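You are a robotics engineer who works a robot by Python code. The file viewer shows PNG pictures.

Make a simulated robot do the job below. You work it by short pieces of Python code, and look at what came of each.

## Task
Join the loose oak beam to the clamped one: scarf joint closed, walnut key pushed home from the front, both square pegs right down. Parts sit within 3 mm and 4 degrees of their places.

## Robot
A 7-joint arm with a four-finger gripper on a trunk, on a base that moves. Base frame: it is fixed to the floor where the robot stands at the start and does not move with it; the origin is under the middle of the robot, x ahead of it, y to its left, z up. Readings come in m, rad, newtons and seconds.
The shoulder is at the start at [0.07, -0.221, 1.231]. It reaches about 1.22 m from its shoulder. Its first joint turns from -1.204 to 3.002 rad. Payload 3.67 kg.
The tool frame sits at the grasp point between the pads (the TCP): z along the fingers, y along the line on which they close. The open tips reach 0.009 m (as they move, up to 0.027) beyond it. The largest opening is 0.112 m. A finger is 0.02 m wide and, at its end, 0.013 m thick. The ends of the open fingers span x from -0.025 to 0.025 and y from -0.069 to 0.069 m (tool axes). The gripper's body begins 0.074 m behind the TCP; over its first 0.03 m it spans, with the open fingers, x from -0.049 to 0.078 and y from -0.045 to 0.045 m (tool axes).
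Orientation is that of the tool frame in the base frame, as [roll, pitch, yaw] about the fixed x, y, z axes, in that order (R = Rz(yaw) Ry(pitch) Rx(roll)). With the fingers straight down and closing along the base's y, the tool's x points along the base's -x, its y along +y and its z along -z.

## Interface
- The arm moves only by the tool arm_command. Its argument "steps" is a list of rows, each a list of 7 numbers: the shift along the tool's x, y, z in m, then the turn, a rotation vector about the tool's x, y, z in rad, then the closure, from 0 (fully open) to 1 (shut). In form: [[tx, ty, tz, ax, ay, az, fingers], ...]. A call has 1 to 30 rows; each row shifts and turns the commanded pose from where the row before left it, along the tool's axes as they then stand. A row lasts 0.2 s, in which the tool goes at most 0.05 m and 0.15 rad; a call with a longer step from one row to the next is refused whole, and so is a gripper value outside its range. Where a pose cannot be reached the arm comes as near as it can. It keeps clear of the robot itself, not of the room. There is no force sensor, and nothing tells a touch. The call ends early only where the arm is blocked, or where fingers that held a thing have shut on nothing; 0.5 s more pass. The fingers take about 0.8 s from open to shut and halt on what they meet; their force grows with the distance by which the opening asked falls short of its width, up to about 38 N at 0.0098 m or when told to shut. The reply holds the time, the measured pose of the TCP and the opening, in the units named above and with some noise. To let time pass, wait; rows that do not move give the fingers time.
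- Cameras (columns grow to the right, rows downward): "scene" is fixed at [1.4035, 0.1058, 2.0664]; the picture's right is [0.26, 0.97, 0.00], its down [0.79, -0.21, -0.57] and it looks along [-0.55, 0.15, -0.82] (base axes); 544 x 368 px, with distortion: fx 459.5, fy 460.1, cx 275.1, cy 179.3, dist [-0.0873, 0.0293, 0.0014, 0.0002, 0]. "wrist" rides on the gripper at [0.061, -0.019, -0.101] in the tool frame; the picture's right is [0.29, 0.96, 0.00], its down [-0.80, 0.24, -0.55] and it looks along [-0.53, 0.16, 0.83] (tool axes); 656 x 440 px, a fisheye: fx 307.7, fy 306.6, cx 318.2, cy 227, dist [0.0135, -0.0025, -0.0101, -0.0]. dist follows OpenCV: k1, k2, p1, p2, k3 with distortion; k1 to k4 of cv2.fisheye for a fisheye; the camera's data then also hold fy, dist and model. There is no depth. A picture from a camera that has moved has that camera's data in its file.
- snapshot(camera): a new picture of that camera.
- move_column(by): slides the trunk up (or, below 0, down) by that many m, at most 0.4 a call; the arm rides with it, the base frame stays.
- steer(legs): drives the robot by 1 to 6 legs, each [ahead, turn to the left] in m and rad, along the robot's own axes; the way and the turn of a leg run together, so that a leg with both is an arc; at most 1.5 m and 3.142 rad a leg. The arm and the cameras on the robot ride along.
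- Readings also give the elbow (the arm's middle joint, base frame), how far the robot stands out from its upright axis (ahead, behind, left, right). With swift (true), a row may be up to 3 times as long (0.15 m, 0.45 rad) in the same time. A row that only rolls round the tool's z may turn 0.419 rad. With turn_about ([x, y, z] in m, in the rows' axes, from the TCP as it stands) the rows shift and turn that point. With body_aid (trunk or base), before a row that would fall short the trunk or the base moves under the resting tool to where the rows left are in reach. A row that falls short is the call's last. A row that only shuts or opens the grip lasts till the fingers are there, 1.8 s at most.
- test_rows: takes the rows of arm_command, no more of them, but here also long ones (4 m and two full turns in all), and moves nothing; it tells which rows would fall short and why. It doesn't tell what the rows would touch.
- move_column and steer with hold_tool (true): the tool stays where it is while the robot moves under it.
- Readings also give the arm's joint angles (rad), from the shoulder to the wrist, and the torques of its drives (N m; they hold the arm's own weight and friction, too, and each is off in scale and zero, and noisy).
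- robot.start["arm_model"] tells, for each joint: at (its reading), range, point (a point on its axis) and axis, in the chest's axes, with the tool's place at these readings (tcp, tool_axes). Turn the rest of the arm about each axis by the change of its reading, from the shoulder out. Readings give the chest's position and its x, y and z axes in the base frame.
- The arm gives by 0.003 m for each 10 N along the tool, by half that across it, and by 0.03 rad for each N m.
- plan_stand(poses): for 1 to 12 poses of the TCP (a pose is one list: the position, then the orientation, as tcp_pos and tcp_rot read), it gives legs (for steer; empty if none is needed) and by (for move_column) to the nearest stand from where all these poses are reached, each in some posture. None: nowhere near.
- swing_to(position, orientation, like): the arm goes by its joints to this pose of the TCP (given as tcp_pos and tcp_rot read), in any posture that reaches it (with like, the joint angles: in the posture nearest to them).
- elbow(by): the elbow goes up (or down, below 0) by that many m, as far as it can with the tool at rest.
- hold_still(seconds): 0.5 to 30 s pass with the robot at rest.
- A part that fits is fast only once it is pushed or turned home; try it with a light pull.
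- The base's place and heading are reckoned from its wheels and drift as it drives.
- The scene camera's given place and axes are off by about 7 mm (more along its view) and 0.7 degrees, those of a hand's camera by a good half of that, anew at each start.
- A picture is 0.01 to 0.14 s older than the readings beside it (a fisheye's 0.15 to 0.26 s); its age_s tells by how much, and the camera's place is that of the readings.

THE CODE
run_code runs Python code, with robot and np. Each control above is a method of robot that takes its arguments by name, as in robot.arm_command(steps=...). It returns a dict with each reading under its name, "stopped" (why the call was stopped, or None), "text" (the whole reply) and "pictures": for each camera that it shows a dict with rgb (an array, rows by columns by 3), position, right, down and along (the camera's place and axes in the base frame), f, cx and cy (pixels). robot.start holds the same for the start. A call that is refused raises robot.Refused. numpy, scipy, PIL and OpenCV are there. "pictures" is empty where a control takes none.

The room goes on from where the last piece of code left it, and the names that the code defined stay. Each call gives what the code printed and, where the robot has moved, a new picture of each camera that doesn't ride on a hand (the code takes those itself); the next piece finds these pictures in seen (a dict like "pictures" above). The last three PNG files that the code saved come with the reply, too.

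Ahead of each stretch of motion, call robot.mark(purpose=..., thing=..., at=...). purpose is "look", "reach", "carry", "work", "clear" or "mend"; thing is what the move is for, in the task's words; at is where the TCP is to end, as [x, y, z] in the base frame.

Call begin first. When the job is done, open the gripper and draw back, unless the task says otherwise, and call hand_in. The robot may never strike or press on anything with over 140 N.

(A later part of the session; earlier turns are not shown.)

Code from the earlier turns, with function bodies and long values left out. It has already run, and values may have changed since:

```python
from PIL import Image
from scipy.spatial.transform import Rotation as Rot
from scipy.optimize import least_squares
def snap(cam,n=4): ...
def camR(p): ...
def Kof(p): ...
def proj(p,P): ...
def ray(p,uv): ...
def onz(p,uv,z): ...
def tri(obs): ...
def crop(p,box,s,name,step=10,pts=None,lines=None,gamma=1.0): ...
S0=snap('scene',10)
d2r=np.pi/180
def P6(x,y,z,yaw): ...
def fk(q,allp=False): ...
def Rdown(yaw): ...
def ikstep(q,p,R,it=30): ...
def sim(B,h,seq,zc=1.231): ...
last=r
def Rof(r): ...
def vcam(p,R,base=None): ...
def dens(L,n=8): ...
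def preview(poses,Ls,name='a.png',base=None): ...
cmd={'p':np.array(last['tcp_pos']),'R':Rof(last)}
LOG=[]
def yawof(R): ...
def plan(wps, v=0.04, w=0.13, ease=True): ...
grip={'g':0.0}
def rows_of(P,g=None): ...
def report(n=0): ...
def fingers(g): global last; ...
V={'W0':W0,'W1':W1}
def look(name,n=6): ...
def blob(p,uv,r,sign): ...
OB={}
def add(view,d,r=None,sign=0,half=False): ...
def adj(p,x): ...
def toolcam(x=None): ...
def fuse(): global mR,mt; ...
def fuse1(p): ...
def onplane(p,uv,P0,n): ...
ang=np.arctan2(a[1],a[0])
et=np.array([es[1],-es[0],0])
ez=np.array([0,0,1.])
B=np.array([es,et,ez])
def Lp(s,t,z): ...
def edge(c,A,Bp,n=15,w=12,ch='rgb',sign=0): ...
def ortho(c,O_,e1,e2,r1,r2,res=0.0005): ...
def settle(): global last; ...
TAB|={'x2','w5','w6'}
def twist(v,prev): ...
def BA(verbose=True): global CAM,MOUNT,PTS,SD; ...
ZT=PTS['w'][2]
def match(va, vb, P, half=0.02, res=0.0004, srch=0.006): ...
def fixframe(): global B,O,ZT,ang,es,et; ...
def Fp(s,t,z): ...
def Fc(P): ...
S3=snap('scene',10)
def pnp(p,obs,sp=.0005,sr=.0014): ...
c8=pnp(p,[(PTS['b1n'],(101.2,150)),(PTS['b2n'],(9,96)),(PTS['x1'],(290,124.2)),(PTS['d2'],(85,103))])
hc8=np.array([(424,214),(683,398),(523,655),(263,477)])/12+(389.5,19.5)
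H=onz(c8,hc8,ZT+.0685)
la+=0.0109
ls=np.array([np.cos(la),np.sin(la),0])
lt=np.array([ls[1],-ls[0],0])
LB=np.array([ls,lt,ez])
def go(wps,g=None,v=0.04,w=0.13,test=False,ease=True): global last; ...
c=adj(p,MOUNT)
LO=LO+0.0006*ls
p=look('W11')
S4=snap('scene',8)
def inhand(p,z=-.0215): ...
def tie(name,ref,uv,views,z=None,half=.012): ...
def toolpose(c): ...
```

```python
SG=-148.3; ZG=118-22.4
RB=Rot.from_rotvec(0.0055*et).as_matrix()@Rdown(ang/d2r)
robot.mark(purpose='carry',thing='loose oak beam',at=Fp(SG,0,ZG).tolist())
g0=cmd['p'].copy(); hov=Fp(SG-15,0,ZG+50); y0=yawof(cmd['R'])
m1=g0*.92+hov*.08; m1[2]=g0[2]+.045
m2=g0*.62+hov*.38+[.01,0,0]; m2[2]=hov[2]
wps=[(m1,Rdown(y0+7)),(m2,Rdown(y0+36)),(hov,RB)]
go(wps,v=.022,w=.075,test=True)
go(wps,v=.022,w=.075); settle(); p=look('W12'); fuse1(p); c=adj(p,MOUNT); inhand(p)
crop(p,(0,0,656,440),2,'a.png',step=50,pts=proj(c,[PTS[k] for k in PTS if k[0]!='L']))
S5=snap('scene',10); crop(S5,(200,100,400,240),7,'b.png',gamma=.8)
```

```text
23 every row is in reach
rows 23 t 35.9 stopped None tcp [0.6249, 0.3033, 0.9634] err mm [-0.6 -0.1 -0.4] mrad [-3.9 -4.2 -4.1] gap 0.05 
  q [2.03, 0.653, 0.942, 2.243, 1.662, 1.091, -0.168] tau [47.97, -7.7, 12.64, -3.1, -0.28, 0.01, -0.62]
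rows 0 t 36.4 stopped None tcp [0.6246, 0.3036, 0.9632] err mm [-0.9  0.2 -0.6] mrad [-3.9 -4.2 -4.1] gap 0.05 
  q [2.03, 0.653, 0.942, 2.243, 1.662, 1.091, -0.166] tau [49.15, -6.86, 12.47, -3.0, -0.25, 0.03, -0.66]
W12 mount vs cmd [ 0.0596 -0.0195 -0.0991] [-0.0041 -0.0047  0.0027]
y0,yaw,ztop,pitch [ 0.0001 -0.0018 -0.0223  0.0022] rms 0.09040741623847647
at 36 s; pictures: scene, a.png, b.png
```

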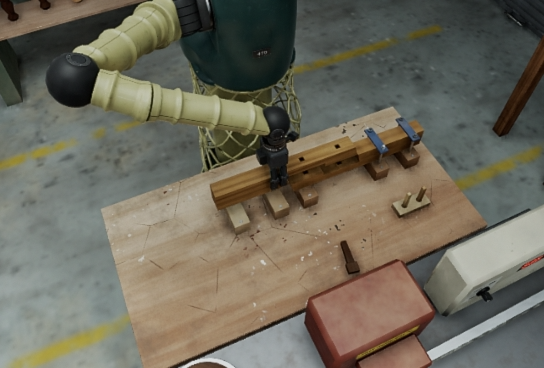

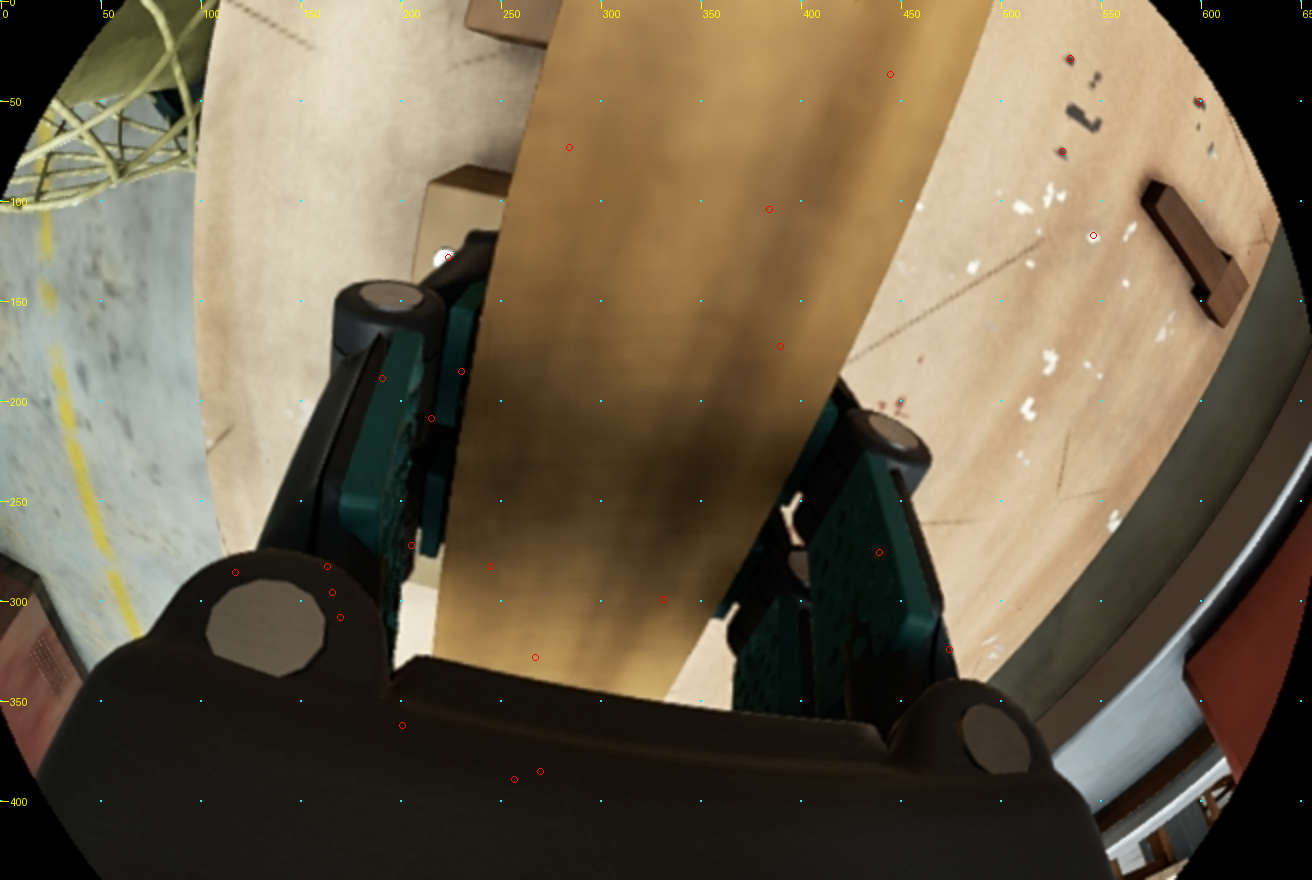

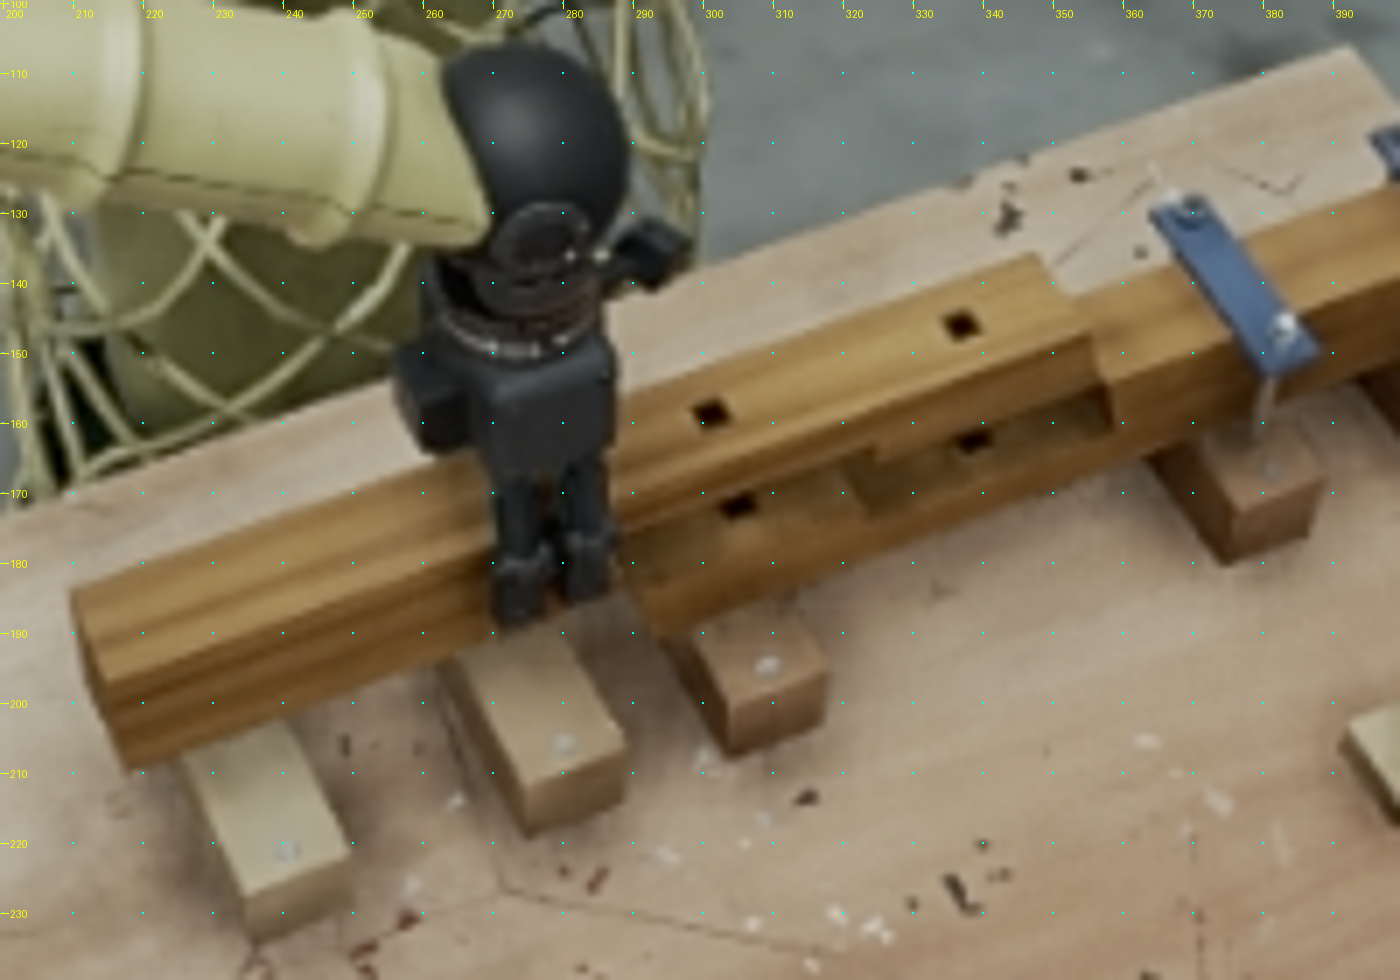

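```python
def marks(v,half=.01):
    for nm,uv in MK.items(): tie(nm,'W3',uv,[v],half=half)
MK={'s1':OB[('W3','s1')],'s2':OB[('W3','s2')],'s3':OB[('W3','s3')],'w1':blob(V['W3'],(445,179.5),5,1),'w3':blob(V['W3'],(499,170.5),5,1),'r7':(408,229.5)}
marks('W12')
add('W3',{'c2t':(241.7,134.2),'c2b':(252.5,121),'c3t':(262.3,78.3)})
crop(V['W12'],(195,0,295,150),8,'a.png',gamma=.8,pts=proj(c,[PTS['b2n'],Fp(-147.5,-70,50),Fp(-147.5,-70,0),Fp(-92.5,-70,50)]))
print(Fc(onz(CAM['W3'],[OB[('W3','c2t')],OB[('W3','c3t')]],ZT+.05)),Fc(onz(CAM['W3'],OB[('W3','c2b')],ZT)))
def sholes(S,zt,ds):
    cs=CAM['S0']; out=[]
    for k,s,z in(('h1',-60,92),('h2',60,76)):
        off=np.array(blob(S0,OB[('S0',k)],5,-1))-proj(cs,Fp(s,0,z))[0]
        uv=np.array(blob(S,proj(cs,Fp(s+ds,0,zt))[0],5,-1)); out.append(Fc(onz(cs,uv-off,ZT+zt/1e3))[0])
    print('scene holes',out)
sholes(S5,168,-15)
```

```text
s1 W12 [-0.8  0.3] 1.0 | 
s2 W12 [-1.   0.4] 0.99 | 
s3 W12 [-0.7  0.7] 0.99 | 
w1 W12 [-1.2  0.3] 0.98 | 
w3 W12 [-1.1  0.5] 0.99 | 
r7 W12 [-0.7  0.3] 0.56 | 
[[-144.94  -69.27   50.  ]
 [ -93.71  -69.19   50.  ]] [[-145.5   -69.25    0.  ]]
scene holes [array([-76.48,   1.77, 168.  ]), array([ 43.39,   2.46, 168.  ])]
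at 36 s; pictures: a.png
```

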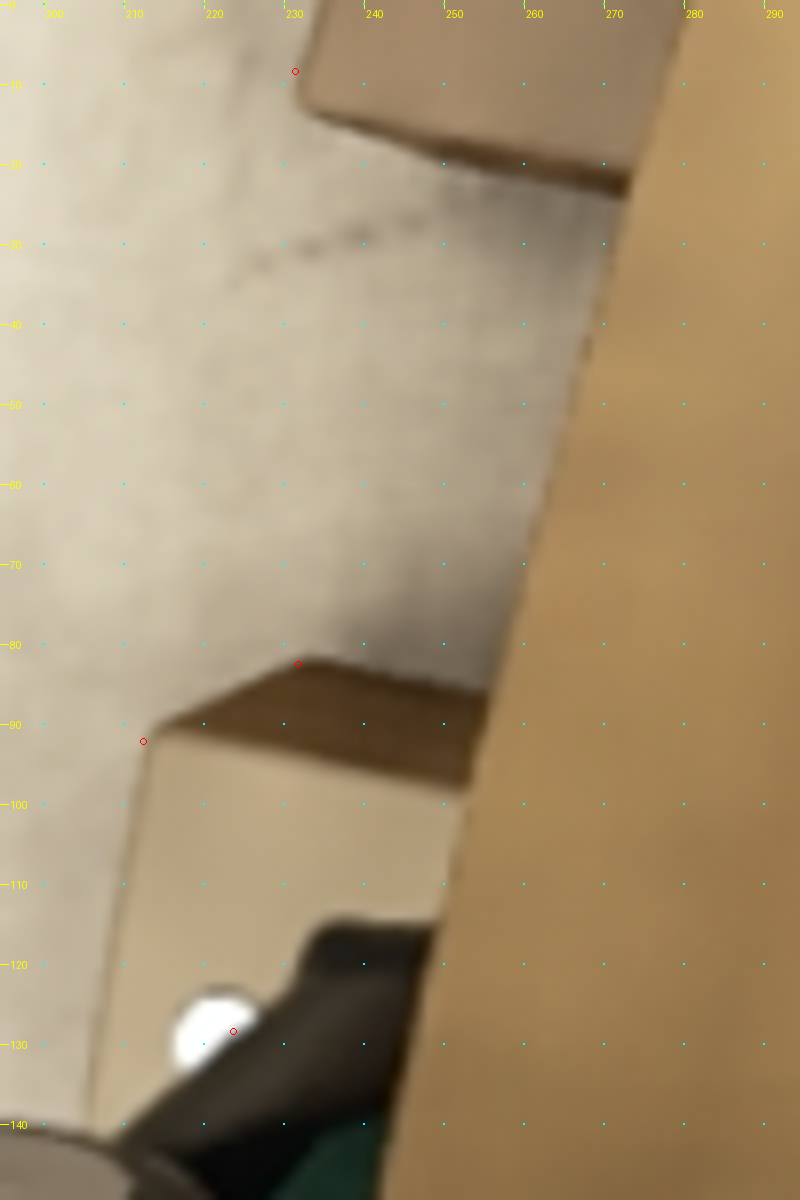

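```python
add('W12',{'b2n':(221.8,129.3),'c2t':(213,91),'c2b':(232.5,81),'c3t':(231.5,13)})
BA(False); fixframe()
def beampose(c,pitch=0.004):
    pp,RR=toolpose(c); rv=B@Rot.from_matrix(RR@Rdown(ang/d2r).T).as_rotvec()
    f=lambda s:Fc(pp+RR@np.array([(s-SG)/1e3,0,-.0224+pitch*(s-SG)/1e3]))
    print('tcp',Fc(pp),'cmd',Fc(cmd['p']),'rot(s,t,z) mrad',(rv*1e3).round(1),'butt',f(-340),'h1',f(-60),'h2',f(60))
beampose(CAM['W12']); sholes(S5,167,-15)
for cp,cR,r in LOG: print(r['t'],(B@(r['tcp_pos']-cp)*1e3).round(1),(B@Rot.from_matrix(Rof(r)@cR.T).as_rotvec()*1e3).round(1))
```

```text
mount [0.004  0.0019 0.0032 0.0038 0.0046 0.002 ] sd [0.0003 0.0003 0.0009 0.0015 0.0016 0.0012] cost 59.40034806334229 fing [-0.0002 -0.      0.0001 -0.    ]
S0 [-0.004   0.0005  0.0083  0.0068 -0.0038  0.0108  0.005 ] rms 0.25 []
W0 [ 0.0001 -0.0009 -0.0004  0.0008 -0.0005  0.0028  0.005 ] rms 0.24 []
W1 [-0.0002 -0.0001 -0.0005  0.0006 -0.0006 -0.0002 -0.0019] rms 0.17 []
W10 [ 0.0003  0.0007 -0.0004 -0.001   0.0008  0.0002  0.005 ] rms 0.17 []
W11 [-0.0005  0.0001 -0.0001 -0.0001 -0.0014 -0.0006  0.005 ] rms 0.11 []
W12 [ 0.0005 -0.0004  0.0003  0.0004  0.0005 -0.0002  0.005 ] rms 0.11 []
W2 [ 0.0003 -0.0001  0.0001  0.0012  0.0006  0.0007  0.0145] rms 0.15 []
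W3 [ 0.0003 -0.0001  0.0001 -0.0006  0.0011  0.0004  0.0086] rms 0.14 []
W4 [-0.0006  0.0001  0.0017 -0.0003  0.0005  0.0002 -0.0011] rms 0.25 [('w6', array([-0.1, -1.1]))]
W5 [ 0.0007 -0.     -0.0002 -0.0023  0.0019 -0.0006  0.0276] rms 0.13 []
W6 [-0.0002 -0.0001 -0.0002  0.0003 -0.0015 -0.      0.005 ] rms 0.17 []
W7 [ 0.0001  0.0005  0.0004 -0.0007  0.0001  0.0002  0.005 ] rms 0.17 []
W8 [ 0.0004 -0.0009 -0.0002  0.0024  0.0011 -0.0004  0.005 ] rms 0.15 []
W9 [-0.0001  0.0002  0.0001 -0.0002 -0.0002 -0.0001  0.005 ] rms 0.06 []
O [0.6014 0.4644 0.8184] ang 98.48028475758527 scale 0.9977768389624133 rms 0.4577440300500528
tcp [-163.2    -0.41  144.33] cmd [-162.84    0.09  145.45] rot(s,t,z) mrad [-4.   1.4 -2.8] butt [-354.93   -1.03  167.22] h1 [-74.93  -0.25 166.5 ] h2 [ 45.07   0.08 166.19]
scene holes [array([-76.08,   1.15, 167.  ]), array([ 43.88,   1.85, 167.  ])]
10.9 [-0.5 -0.7  1.8] [ 2.6  7.8 -1.5]
13.1 [ 0.1 -0.4  0.9] [ 0.9  2.9 -2.6]
15.7 [-0.4  0.7  1.2] [2.7 2.3 2.7]
17.7 [-0.5  0.   0.8] [-1.5  5.7 -3.4]
18.2 [-0.2 -0.   0.6] [-2.9  0.8  0.6]
19.6 [1.4 0.7 1.1] [-2.9  0.8 -0.1]
20.9 [1.7 0.9 1.1] [-1.7  3.7 -0.1]
21.4 [1.7 0.9 1.1] [-1.7  3.7 -0.1]
22.7 [-273.5   27.    -8.6] [   -3.9    -3.  -1297.8]
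23.2 [-274.3   24.9   -9.2] [   -1.6    -2.5 -1297.8]
24.9 [ 0.3  0.2 -0.9] [0.3 3.6 4. ]
25.4 [ 0.4  0.3 -0.9] [0.2 1.6 6. ]
26.7 [ 1.   0.8 -0.9] [1.1 1.5 3. ]
28.1 [ 1.2  0.9 -0.6] [-11.    0.4   3. ]
30.3 [-1.5  0.8 -1. ] [-2.2 -2.4  2. ]
30.8 [-1.4  0.9 -1.1] [-2.2 -2.4  2. ]
35.9 [ 0.  -0.6 -0.4] [-3.6 -4.5 -4.1]
36.4 [ 0.3 -0.8 -0.6] [-3.6 -4.5 -4.1]
at 36 s; pictures: none, as the robot has not moved
```

```python
go([(Fp(SG-15,-0.3,ZG+2.5),RB)],v=.012); settle(); p=look('W13'); fuse1(p); c=adj(p,MOUNT); inhand(p)
marks('W13')
S6=snap('scene',10); crop(S6,(200,100,400,240),7,'b.png',gamma=.8); sholes(S6,120,-15); beampose(c)
crop(p,(0,0,656,440),2,'a.png',step=50,pts=proj(c,[PTS[k] for k in PTS if k[0]!='L']))
crop(p,(150,0,280,150),8,'c.png',gamma=.8,pts=proj(c,[PTS[k] for k in ('b2n','c2t','c2b','c3t')]))
```

```text
rows 6 t 38.3 stopped None tcp [0.6253, 0.3023, 0.9162] err mm [ 0.2 -0.6 -0.3] mrad [0.1 2.6 5.9] gap 0.05 
  q [1.969, 0.632, 0.899, 2.227, 1.578, 1.038, -0.145] tau [48.16, -6.75, 10.96, -2.18, -0.56, 0.45, -0.61]
rows 0 t 38.8 stopped None tcp [0.6254, 0.3022, 0.9162] err mm [ 0.3 -0.7 -0.3] mrad [0.1 2.6 5.9] gap 0.05 
  q [1.969, 0.632, 0.899, 2.227, 1.578, 1.038, -0.145] tau [48.78, -6.9, 11.22, -1.81, -0.46, 0.38, -0.65]
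W13 mount vs cmd [ 0.0593 -0.0188 -0.0995] [-0.0003 -0.0008 -0.0043]
y0,yaw,ztop,pitch [ 0.     -0.     -0.0223  0.003 ] rms 0.1419760448975694
s1 W13 [ 0.2 -0.1] 0.99 | 
s2 W13 [ 0.2 -0.1] 0.99 | 
s3 W13 [7.5 3.1] 0.16 | 
w1 W13 [ 0.1 -0. ] 0.98 | 
w3 W13 [ 0.3 -0.1] 0.99 | 
r7 W13 [1.  1.5] 0.35 | 
scene holes [array([-77.94,   0.34, 120.  ]), array([ 43.22,  -1.04, 120.  ])]
tcp [-164.39   -0.42   97.66] cmd [-163.3   -0.3   98.1] rot(s,t,z) mrad [1.2 5.4 5.4] butt [-356.2     0.64  119.8 ] h1 [-76.21  -0.87 120.18] h2 [ 43.79  -1.52 120.34]
at 39 s; pictures: scene, b.png, a.png, c.png
```

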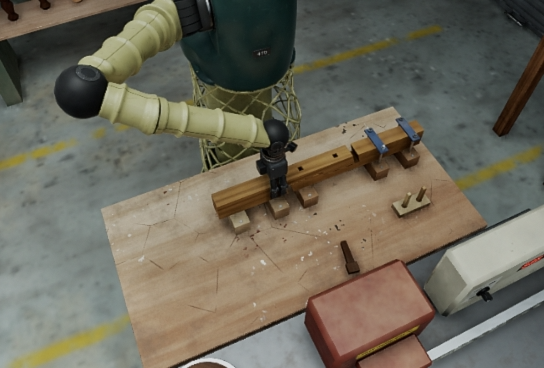

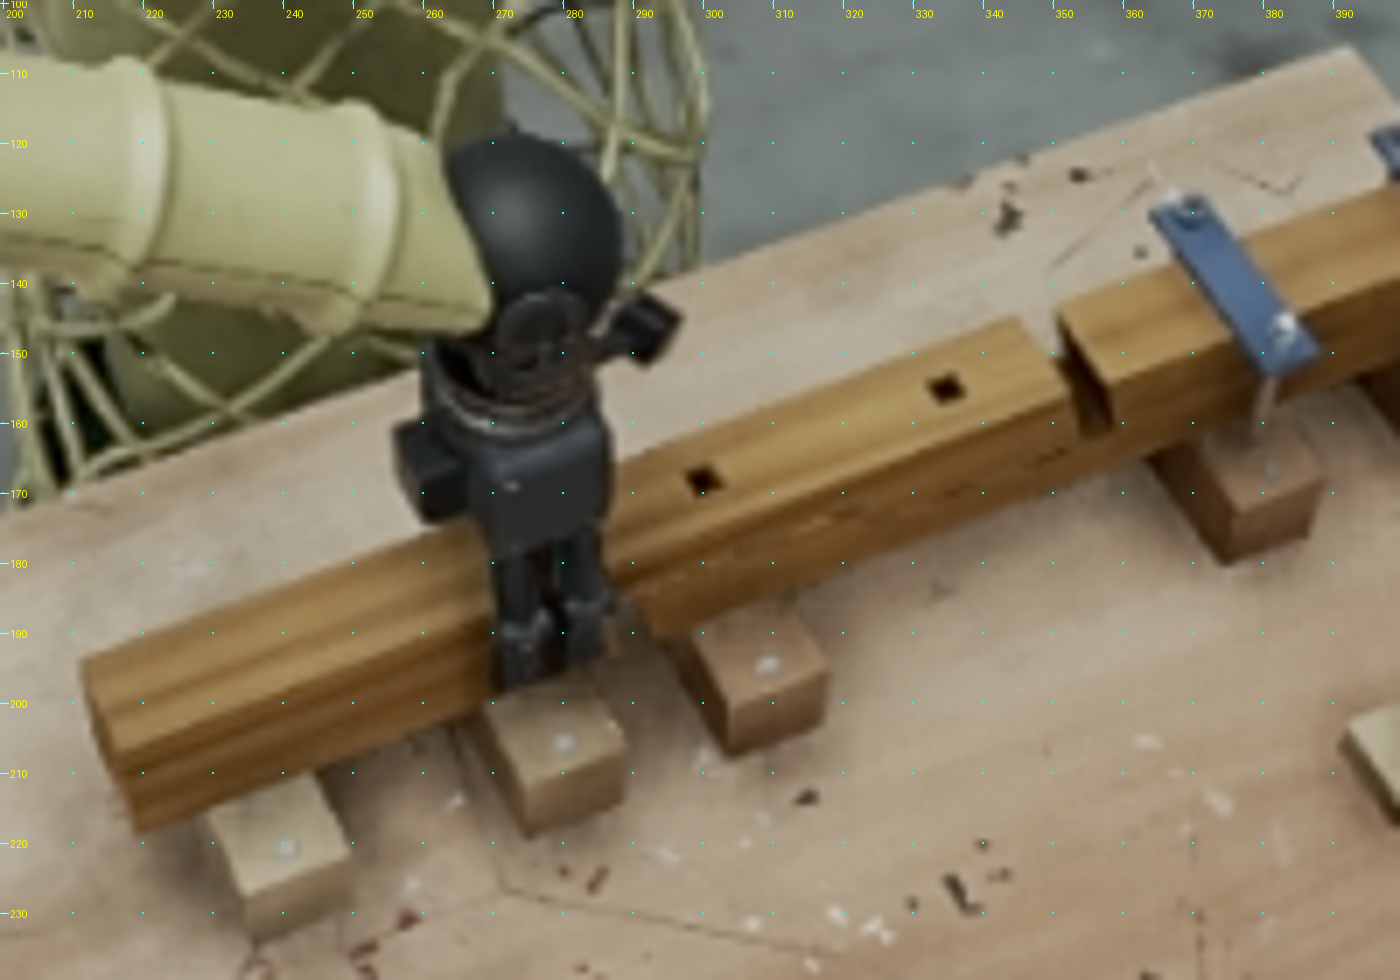

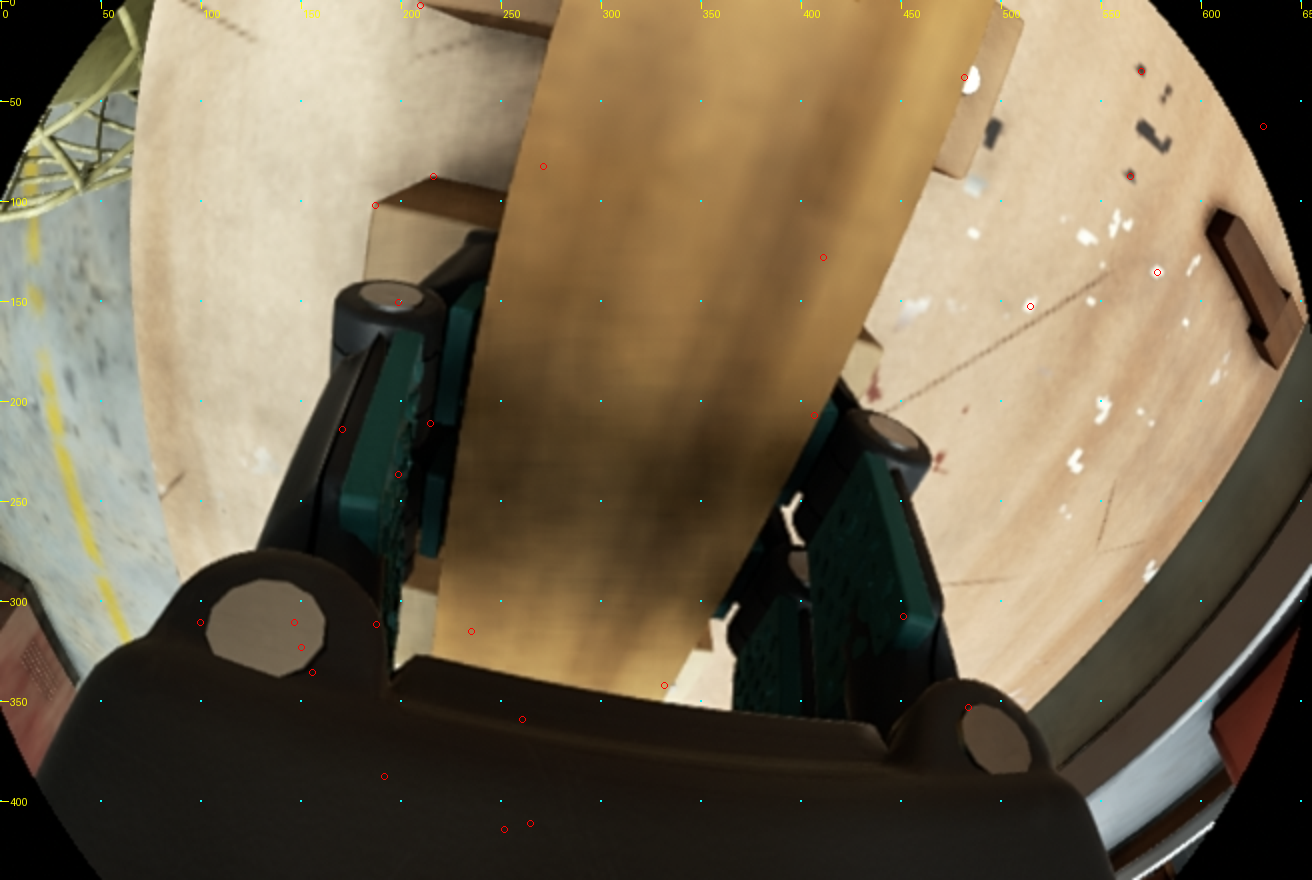

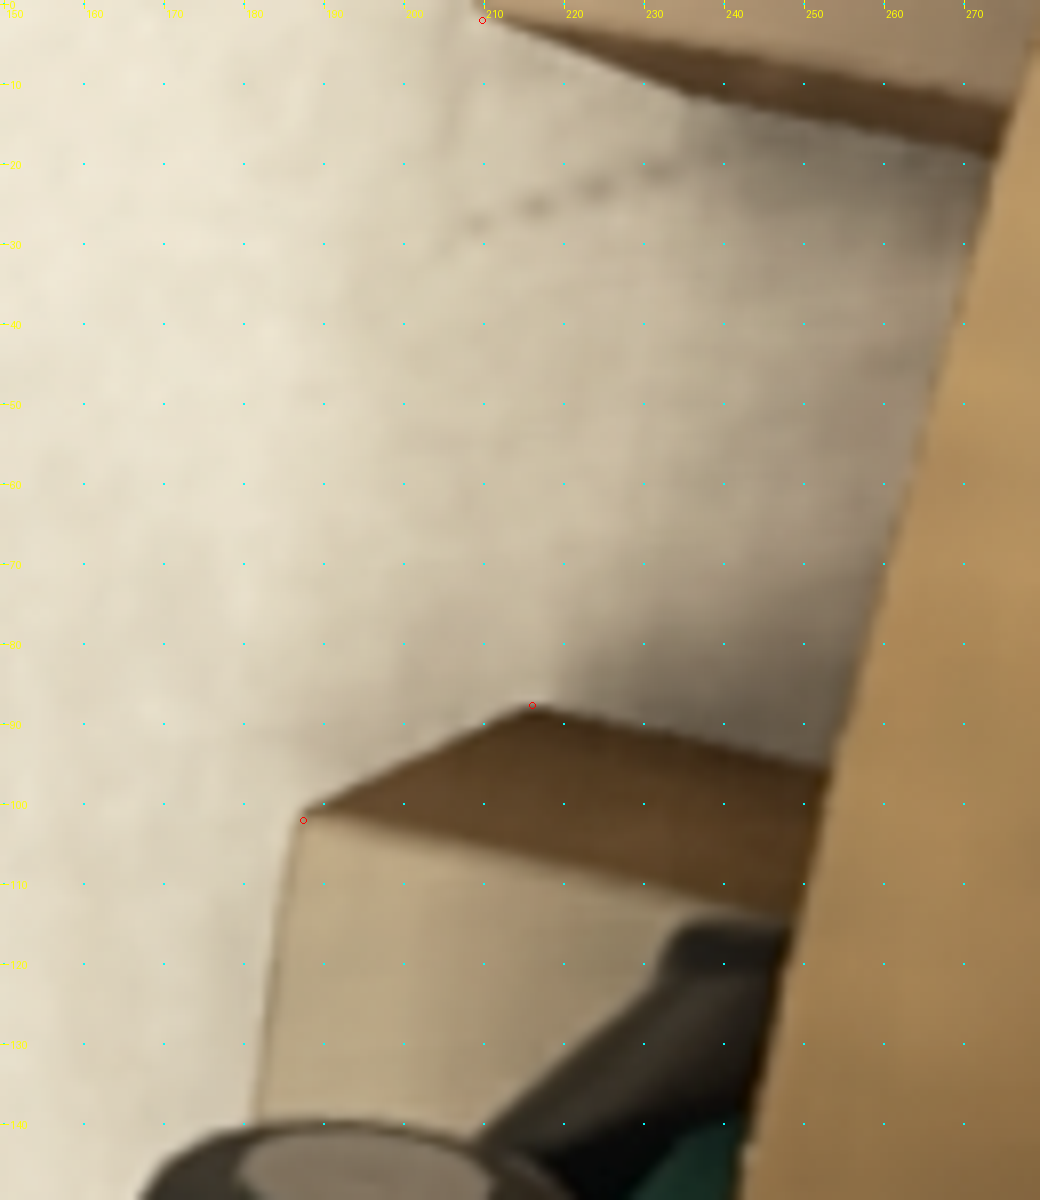

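```python
RB2=Rot.from_rotvec(-0.0025*ez-0.001*et).as_matrix()@RB
robot.mark(purpose='work',thing='scarf joint',at=Fp(SG,0,ZG).tolist())
go([(Fp(SG-11,0,ZG+.6),RB2),(Fp(SG+4,0,ZG+.3),RB2)],v=.004); settle(); p=look('W14'); fuse1(p); c=adj(p,MOUNT); inhand(p)
MK.pop('s3');MK.pop('r7'); marks('W14')
S7=snap('scene',10); crop(S7,(200,100,400,240),7,'b.png',gamma=.8); sholes(S7,118,0); beampose(c)
crop(p,(0,0,656,440),2,'a.png',step=50,pts=proj(c,[PTS[k] for k in PTS if k[0]!='L']))
```

```text
rows 7 t 40.4 stopped None tcp [0.6239, 0.3197, 0.915] err mm [ 1.3 -2.   0.7] mrad [-4.4 -1.2 -0.6] gap 0.05 
  q [1.962, 0.592, 0.913, 2.215, 1.585, 1.038, -0.11] tau [45.74, -8.42, 12.47, -2.25, -0.19, -1.38, -0.61]
rows 0 t 40.9 stopped None tcp [0.6239, 0.3197, 0.915] err mm [ 1.3 -2.   0.7] mrad [-4.4 -1.2 -0.6] gap 0.05 
  q [1.96, 0.592, 0.913, 2.215, 1.585, 1.038, -0.11] tau [45.74, -8.23, 11.43, -2.21, -0.46, -1.43, -0.41]
W14 mount vs cmd [ 0.0572 -0.0182 -0.1024] [-0.0029 -0.0039 -0.0019]
y0,yaw,ztop,pitch [ 0.0001 -0.0004 -0.0226  0.    ] rms 0.200054748013525
s1 W14 [0.  0.8] 1.0 | 
s2 W14 [-0.1  0.9] 0.99 | 
w1 W14 [-0.3  0.8] 0.98 | 
w3 W14 [-0.1  1. ] 0.99 | 
scene holes [array([-59.89,  -0.03, 118.  ]), array([ 61.07,  -0.4 , 118.  ])]
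tcp [-147.42    0.58   97.54] cmd [-144.3    0.    95.9] rot(s,t,z) mrad [-1.7  0.3 -1.6] butt [-339.13    0.24  120.65] h1 [-59.13   0.68 119.61] h2 [ 60.87   0.86 119.17]
at 41 s; pictures: scene, b.png, a.png
```

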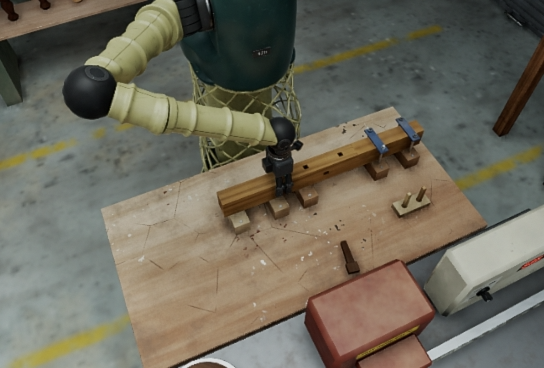

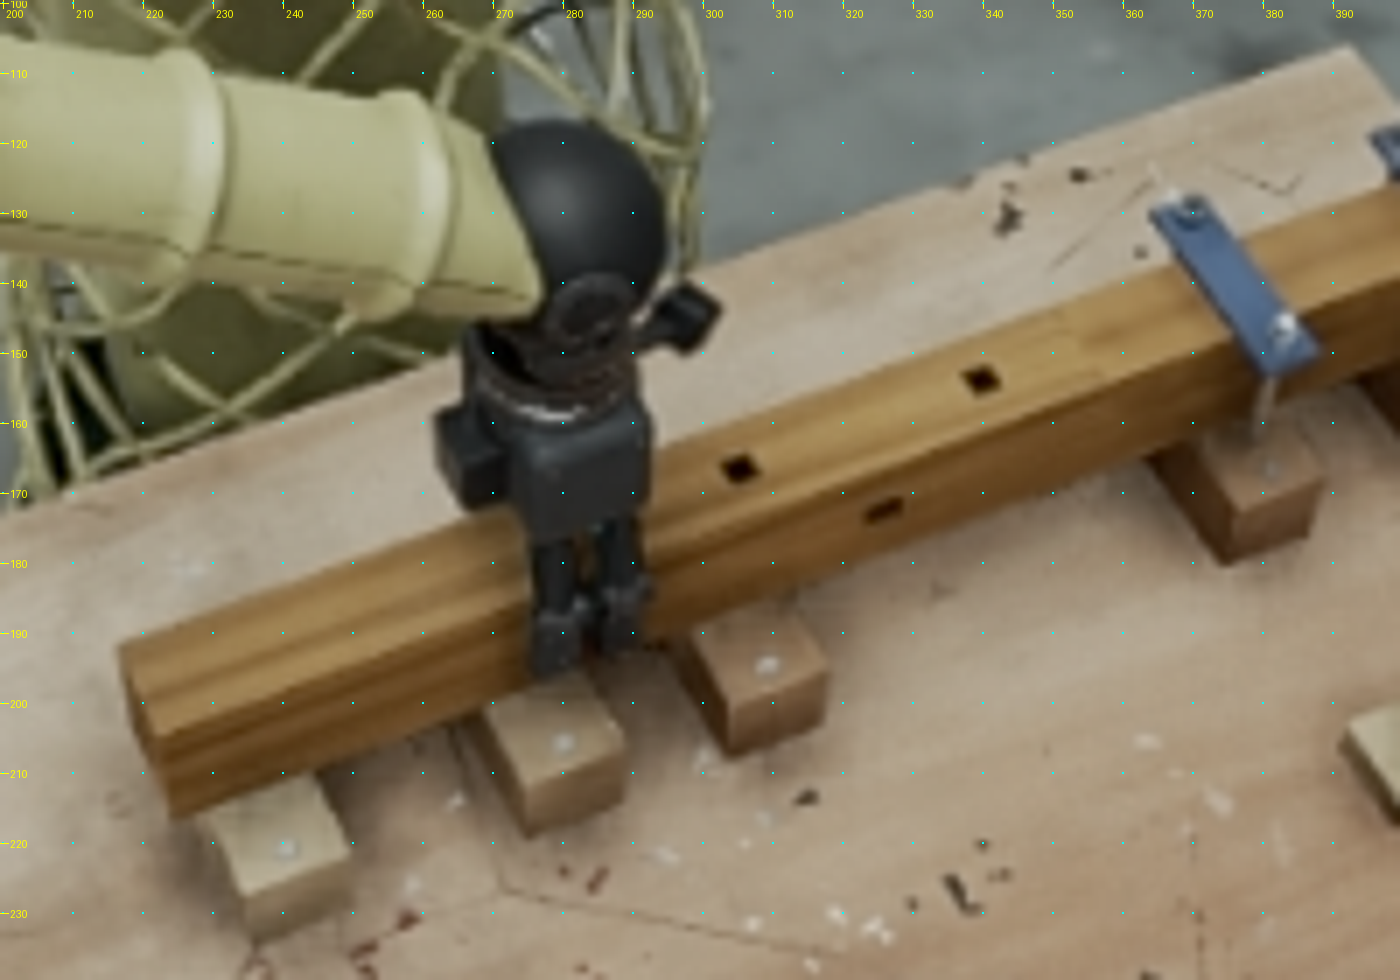

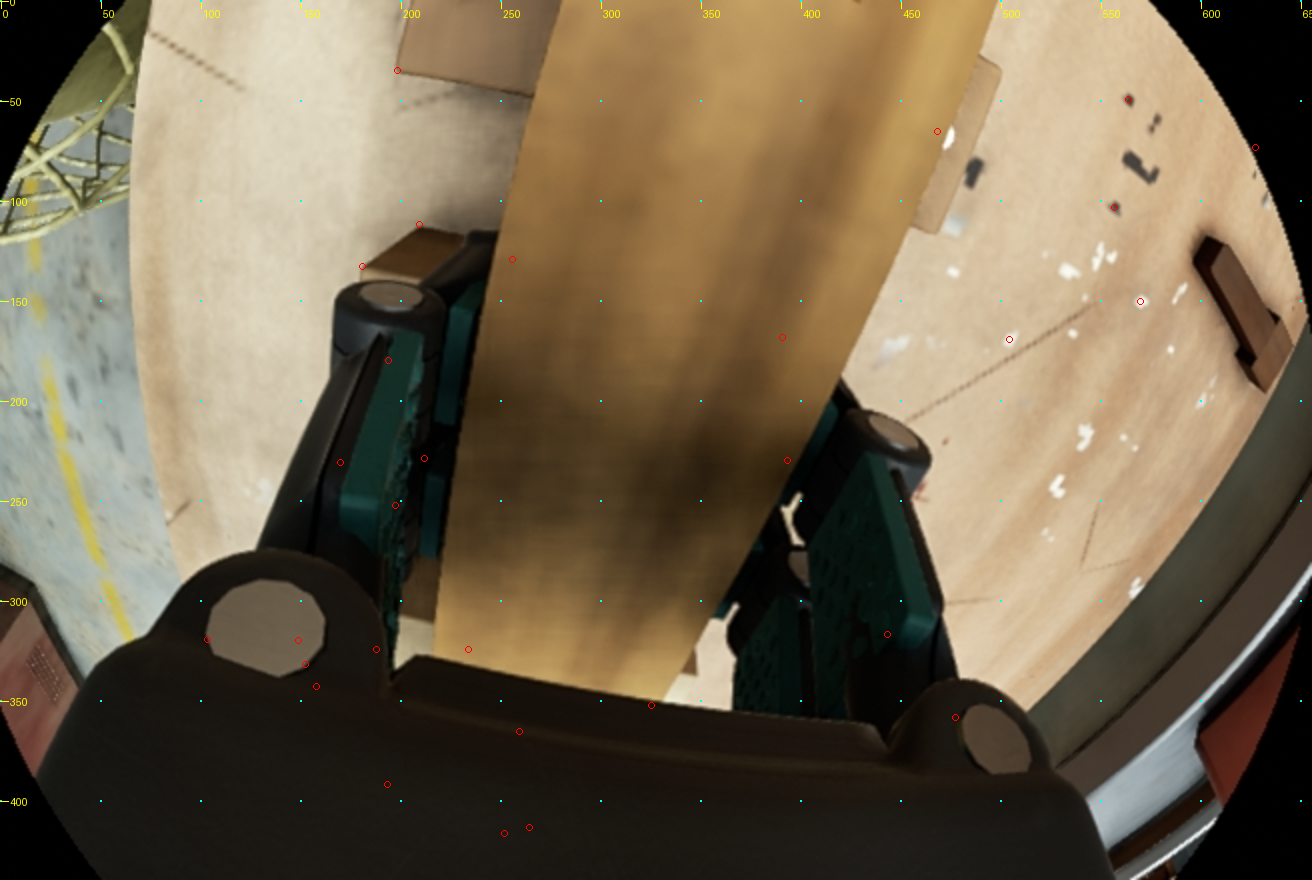

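```python
add('W13',{'c2t':(186.7,101),'c2b':(216,87.6),'c3t':(208.3,1)}); add('W14',{'c3t':(198,35),'c2b':(210.3,113)})
BA(False); fixframe(); beampose(CAM['W13']); beampose(CAM['W14'],0.002)
S7=snap('scene',30); sholes(S7,118,0)
cs=dict(CAM['S0']); cs['rgb']=S7['rgb']
for t,ch in((25,'y'),(-25,'b')):
    for a,b in((-90,0),(0,100),(120,165),(225,280)):
        e=edge(cs,Fp(a,t,118),Fp(b,t,118),n=30,w=2,ch=ch); X=Fc(onz(cs,e,ZT+.118)); print(t,a,b,X[:,1].mean().round(2),X[:,1].std().round(2))
crop(V['W12'],(555,80,640,175),9,'a.png',gamma=.6,step=5)
crop(V['W3'],(510,140,585,220),10,'b.png',gamma=.6,step=5)
crop(V['W14'],(585,110,656,205),9,'c.png',gamma=.6,step=5)
```

```text
mount [0.0042 0.0017 0.0033 0.0039 0.004  0.0019] sd [0.0002 0.0003 0.0009 0.0015 0.0015 0.0012] cost 62.60812271265537 fing [-0.0002 -0.      0.0001 -0.    ]
S0 [-0.0038  0.0005  0.0082  0.0068 -0.0039  0.0107  0.005 ] rms 0.25 []
W0 [ 0.0001 -0.0008 -0.0005  0.0007 -0.0002  0.0027  0.005 ] rms 0.25 []
W1 [-0.0002 -0.0001 -0.0005  0.0005 -0.0006 -0.0002 -0.0014] rms 0.17 []
W10 [ 0.0003  0.0007 -0.0004 -0.001   0.0008  0.0002  0.005 ] rms 0.17 []
W11 [-0.0005  0.0001 -0.0001 -0.0001 -0.0014 -0.0006  0.005 ] rms 0.11 []
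W12 [ 0.0005 -0.0004  0.0001  0.0004  0.0006 -0.0002  0.005 ] rms 0.19 []
W13 [ 0.0002  0.0002  0.0002 -0.0004  0.0002  0.      0.005 ] rms 0.11 []
W14 [-0.0002 -0.0002 -0.      0.0005 -0.0007  0.      0.005 ] rms 0.12 []
W2 [ 0.0003 -0.0001  0.0001  0.0011  0.0007  0.0007  0.0149] rms 0.15 []
W3 [ 0.0003 -0.0001  0.0001 -0.0008  0.0013  0.0005  0.0089] rms 0.14 []
W4 [-0.0005  0.0001  0.0017 -0.0002  0.0006  0.0002 -0.001 ] rms 0.25 [('w6', array([-0.1, -1.1]))]
W5 [ 0.0007 -0.     -0.0002 -0.0023  0.0019 -0.0006  0.0276] rms 0.13 []
W6 [-0.0002 -0.0001 -0.0002  0.0003 -0.0015 -0.      0.005 ] rms 0.17 []
W7 [ 0.0001  0.0005  0.0004 -0.0007  0.0001  0.0002  0.005 ] rms 0.17 []
W8 [ 0.0004 -0.0009 -0.0002  0.0024  0.0012 -0.0005  0.005 ] rms 0.16 []
W9 [-0.0001  0.0002  0.0001 -0.0002 -0.0002 -0.0001  0.005 ] rms 0.06 []
O [0.6014 0.4645 0.8183] ang 98.49165490283806 scale 0.9979367596892457 rms 0.4581409801692009
tcp [-164.59   -0.09   97.64] cmd [-144.38   -0.04   95.95] rot(s,t,z) mrad [1.  5.  5.3] butt [-356.4     0.94  119.84] h1 [-76.41  -0.53 120.13] h2 [ 43.59  -1.16 120.25]
tcp [-147.24    0.2    97.41] cmd [-144.38   -0.04   95.95] rot(s,t,z) mrad [-0.9  0.7 -2.2] butt [-338.96   -0.23  120.07] h1 [-58.96   0.37 119.7 ] h2 [ 61.04   0.63 119.54]
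scene holes [array([-59.9 ,  -0.06, 118.  ]), array([ 61.07,  -0.4 , 118.  ])]
25 -90 0 24.98 0.34
25 0 100 25.06 0.21
25 120 165 24.51 0.31
25 225 280 24.58 0.3
-25 -90 0 -25.26 0.31
-25 0 100 -25.04 0.34
-25 120 165 -25.4 0.23
-25 225 280 -25.38 0.31
at 41 s; pictures: a.png, b.png, c.png
```

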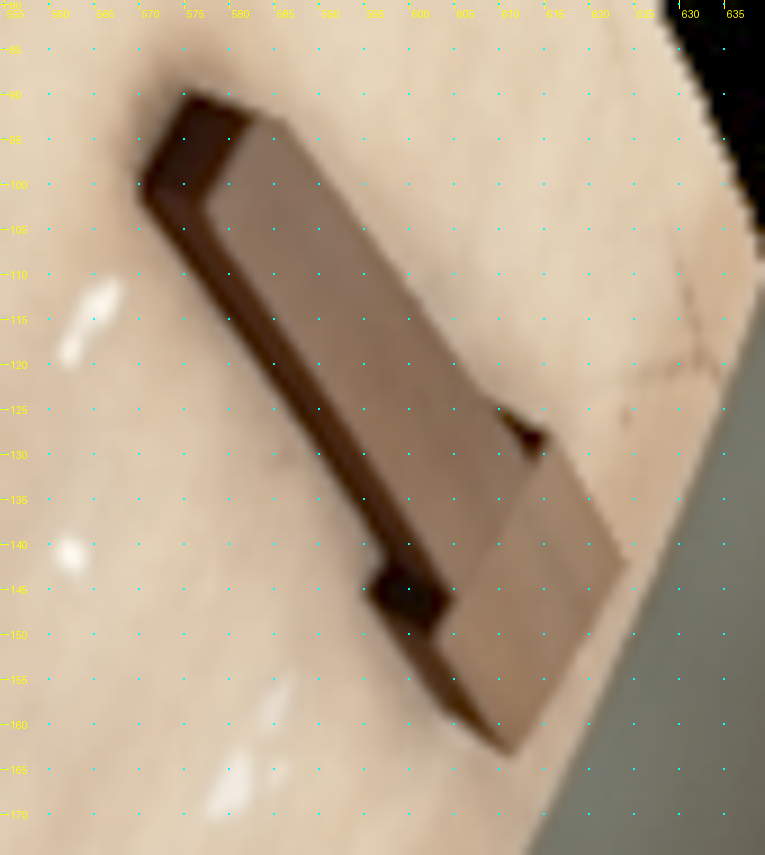

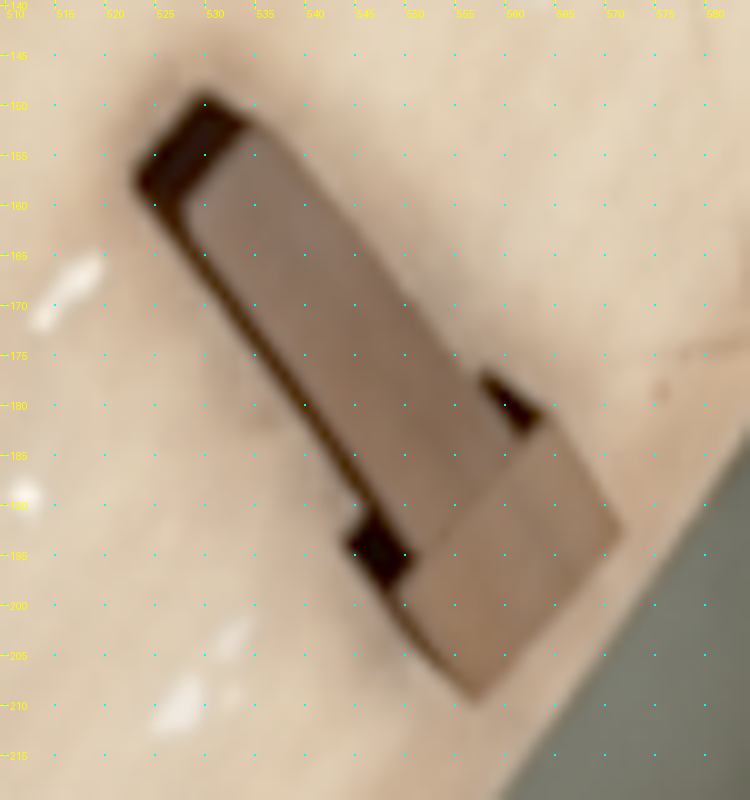

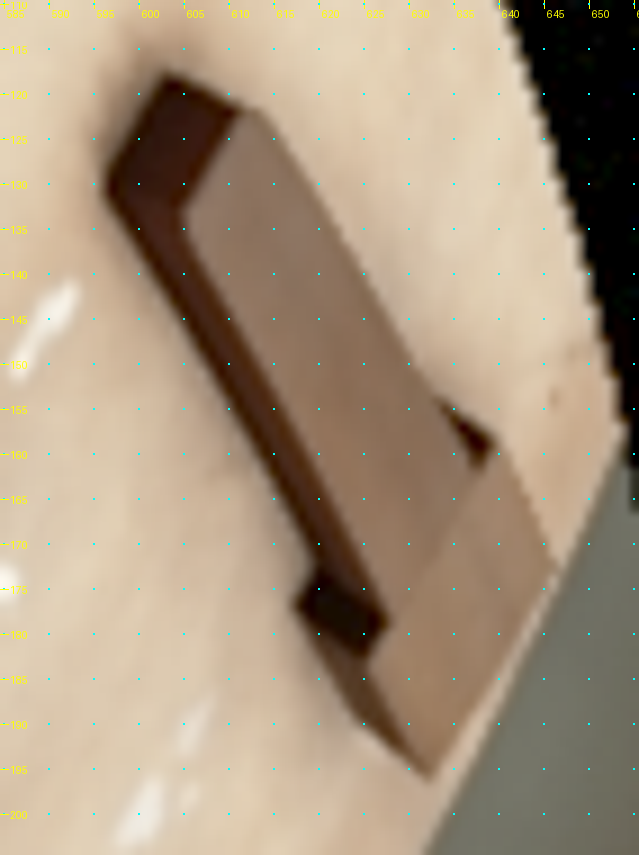

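```python
def px(l,x0,y0,s): return np.array(l,float)/s+(x0-.5,y0-.5)
names=['ktP','ktM','khP','khM','kbP','kbM']
for v,l,o in(('W12',[(256,117),(203,200),(552,433),(433,640),(629,566),(511,760)],(555,80,9)),('W3',[(255,122),(183,197),(548,412),(390,598),(626,533),(476,706)],(510,140,10)),('W14',[(243,108),(183,207),(499,441),(368,660),(560,567),(429,783)],(585,110,9))):
    add(v,dict(zip(names,px(l,*o))))
add('S0',{'kbP':(359.3,269.3),'kbM':(348.7,271.8),'khP':(356,260.5)}); add('W2',{'ktM':(287.7,336.8),'ktP':(297.5,336.6)})
K={n:tri([(CAM[v],uv) for (v,k),uv in OB.items() if k==n]) for n in names}
for n in names: print(n,K[n])
print('bottoms',onz(CAM['W12'],px([(188,92),(138,180),(363,594)],555,80,9),ZT))
for z in(.014,.015): print('tops',onz(CAM['W12'],px([(256,117),(203,200),(552,433),(433,640),(629,566),(511,760),(456,598),(534,466),(284,120),(208,235)],555,80,9),ZT+z))
# red machine
print(tri([(CAM['W3'],(530,353)),(CAM['W12'],(591.5,329))]))
crop(V['W12'],(540,230,656,440),4,'a.png',gamma=.6,step=20)
```

```text
ktP (array([0.8333, 0.4665, 0.8287]), [array([ 0.1, -0.3]), array([0.3, 0.2]), array([-0.4, -0.1]), array([-0.1, -0.1])])
ktM (array([0.827 , 0.4517, 0.8335]), [array([-0. , -0.4]), array([-0.2,  0.5]), array([ 0.1, -0. ]), array([0.1, 0. ])])
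khP (array([0.903 , 0.4728, 0.8333]), [array([-0.1,  0. ]), array([0.1, 0.3]), array([-0.1, -0.4]), array([ 0., -0.])])
khM (array([0.9003, 0.4394, 0.8345]), [array([-0.1, -0.2]), array([ 0.1, -0.2]), array([-0.1,  0.5])])
kbP (array([0.9318, 0.4721, 0.8339]), [array([-0.2, -0.2]), array([0.2, 0.2]), array([-0.2,  0.2]), array([ 0.1, -0.1])])
kbM (array([0.9307, 0.4391, 0.8337]), [array([ 0.1, -0.1]), array([0., 0.]), array([ 0.2, -0.2]), array([-0.2,  0.1])])
bottoms [[0.832  0.4656 0.8183]
 [0.8317 0.4525 0.8183]
 [0.9037 0.4405 0.8183]]
tops [[0.8297 0.4645 0.8323]
 [0.8285 0.4519 0.8323]
 [0.9045 0.4735 0.8323]
 [0.9036 0.4401 0.8323]
 [0.9348 0.473  0.8323]
 [0.9327 0.4394 0.8323]
 [0.9034 0.4465 0.8323]
 [0.9044 0.4681 0.8323]
 [0.8338 0.4673 0.8323]
 [0.8318 0.4495 0.8323]]
tops [[0.8287 0.464  0.8333]
 [0.8275 0.4515 0.8333]
 [0.9032 0.473  0.8333]
 [0.9023 0.4397 0.8333]
 [0.9333 0.4725 0.8333]
 [0.9313 0.4391 0.8333]
 [0.902  0.4461 0.8333]
 [0.9031 0.4676 0.8333]
 [0.8328 0.4668 0.8333]
 [0.8308 0.4491 0.8333]]
(array([1.0724, 0.2629, 0.9013]), [array([ 0.5, -3.5]), array([-0.2,  4.1])])
at 41 s; pictures: a.png
```

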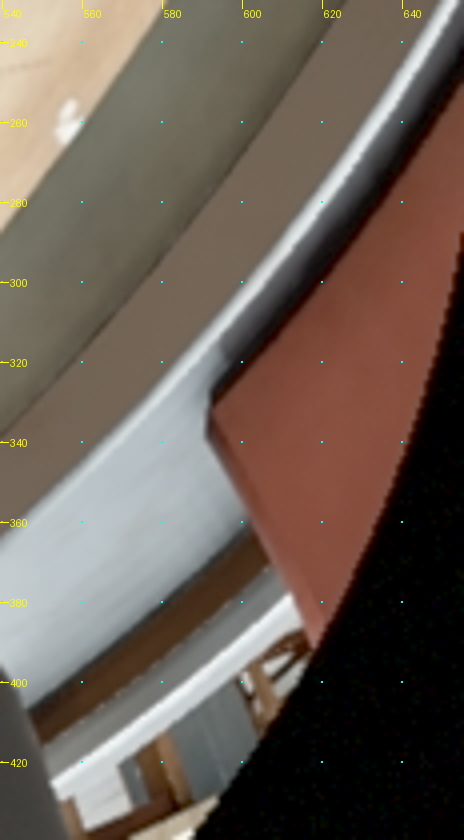

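```python
print(tri([(CAM['W3'],(530,353)),(CAM['W12'],(591,336)),(CAM['S0'],(304,323))]))
X,_=tri([(CAM['W3'],(530,353)),(CAM['W12'],(591,336)),(CAM['S0'],(304,323))]); print(Fc(X),Fc([.93,.456,.83]))
print(Fc(onz(CAM['W3'],[(633,232)],X[2])), Fc(onplane(CAM['S0'],[(308,298),(396,259)],X,et)))
JL=[[Fp(-340,-25,118),Fp(360,-25,118),Fp(360,25,118),Fp(-340,25,118)]]+[[Fp(s+a,b,118) for a,b in((-8,-8),(8,-8),(8,8),(-8,8),(-8,-8))] for s in(-60,60)]+[[(0.8287,0.464,0.8333),(0.9032,0.473,0.8333),(0.9333,0.4725,0.8333),(0.9313,0.4391,0.8333),(0.9023,0.4397,0.8333),(0.8275,0.4515,0.8333)]]
a=Fp(-135,8,175).round(3)
preview([(*a,93),(.915,.456,.90,0)],JL)
```

```text
(array([1.0602, 0.2624, 0.9099]), [array([-0.6, -0.5]), array([0.2, 0.9]), array([0.4, 0. ])])
[-267.68  423.94   91.61] [-56.93 323.79  11.69]
[[-19.83 409.95  91.61]] [[-267.41  423.94  265.83]
 [ -38.91  423.94  265.01]]
at 41 s; pictures: a.png
```

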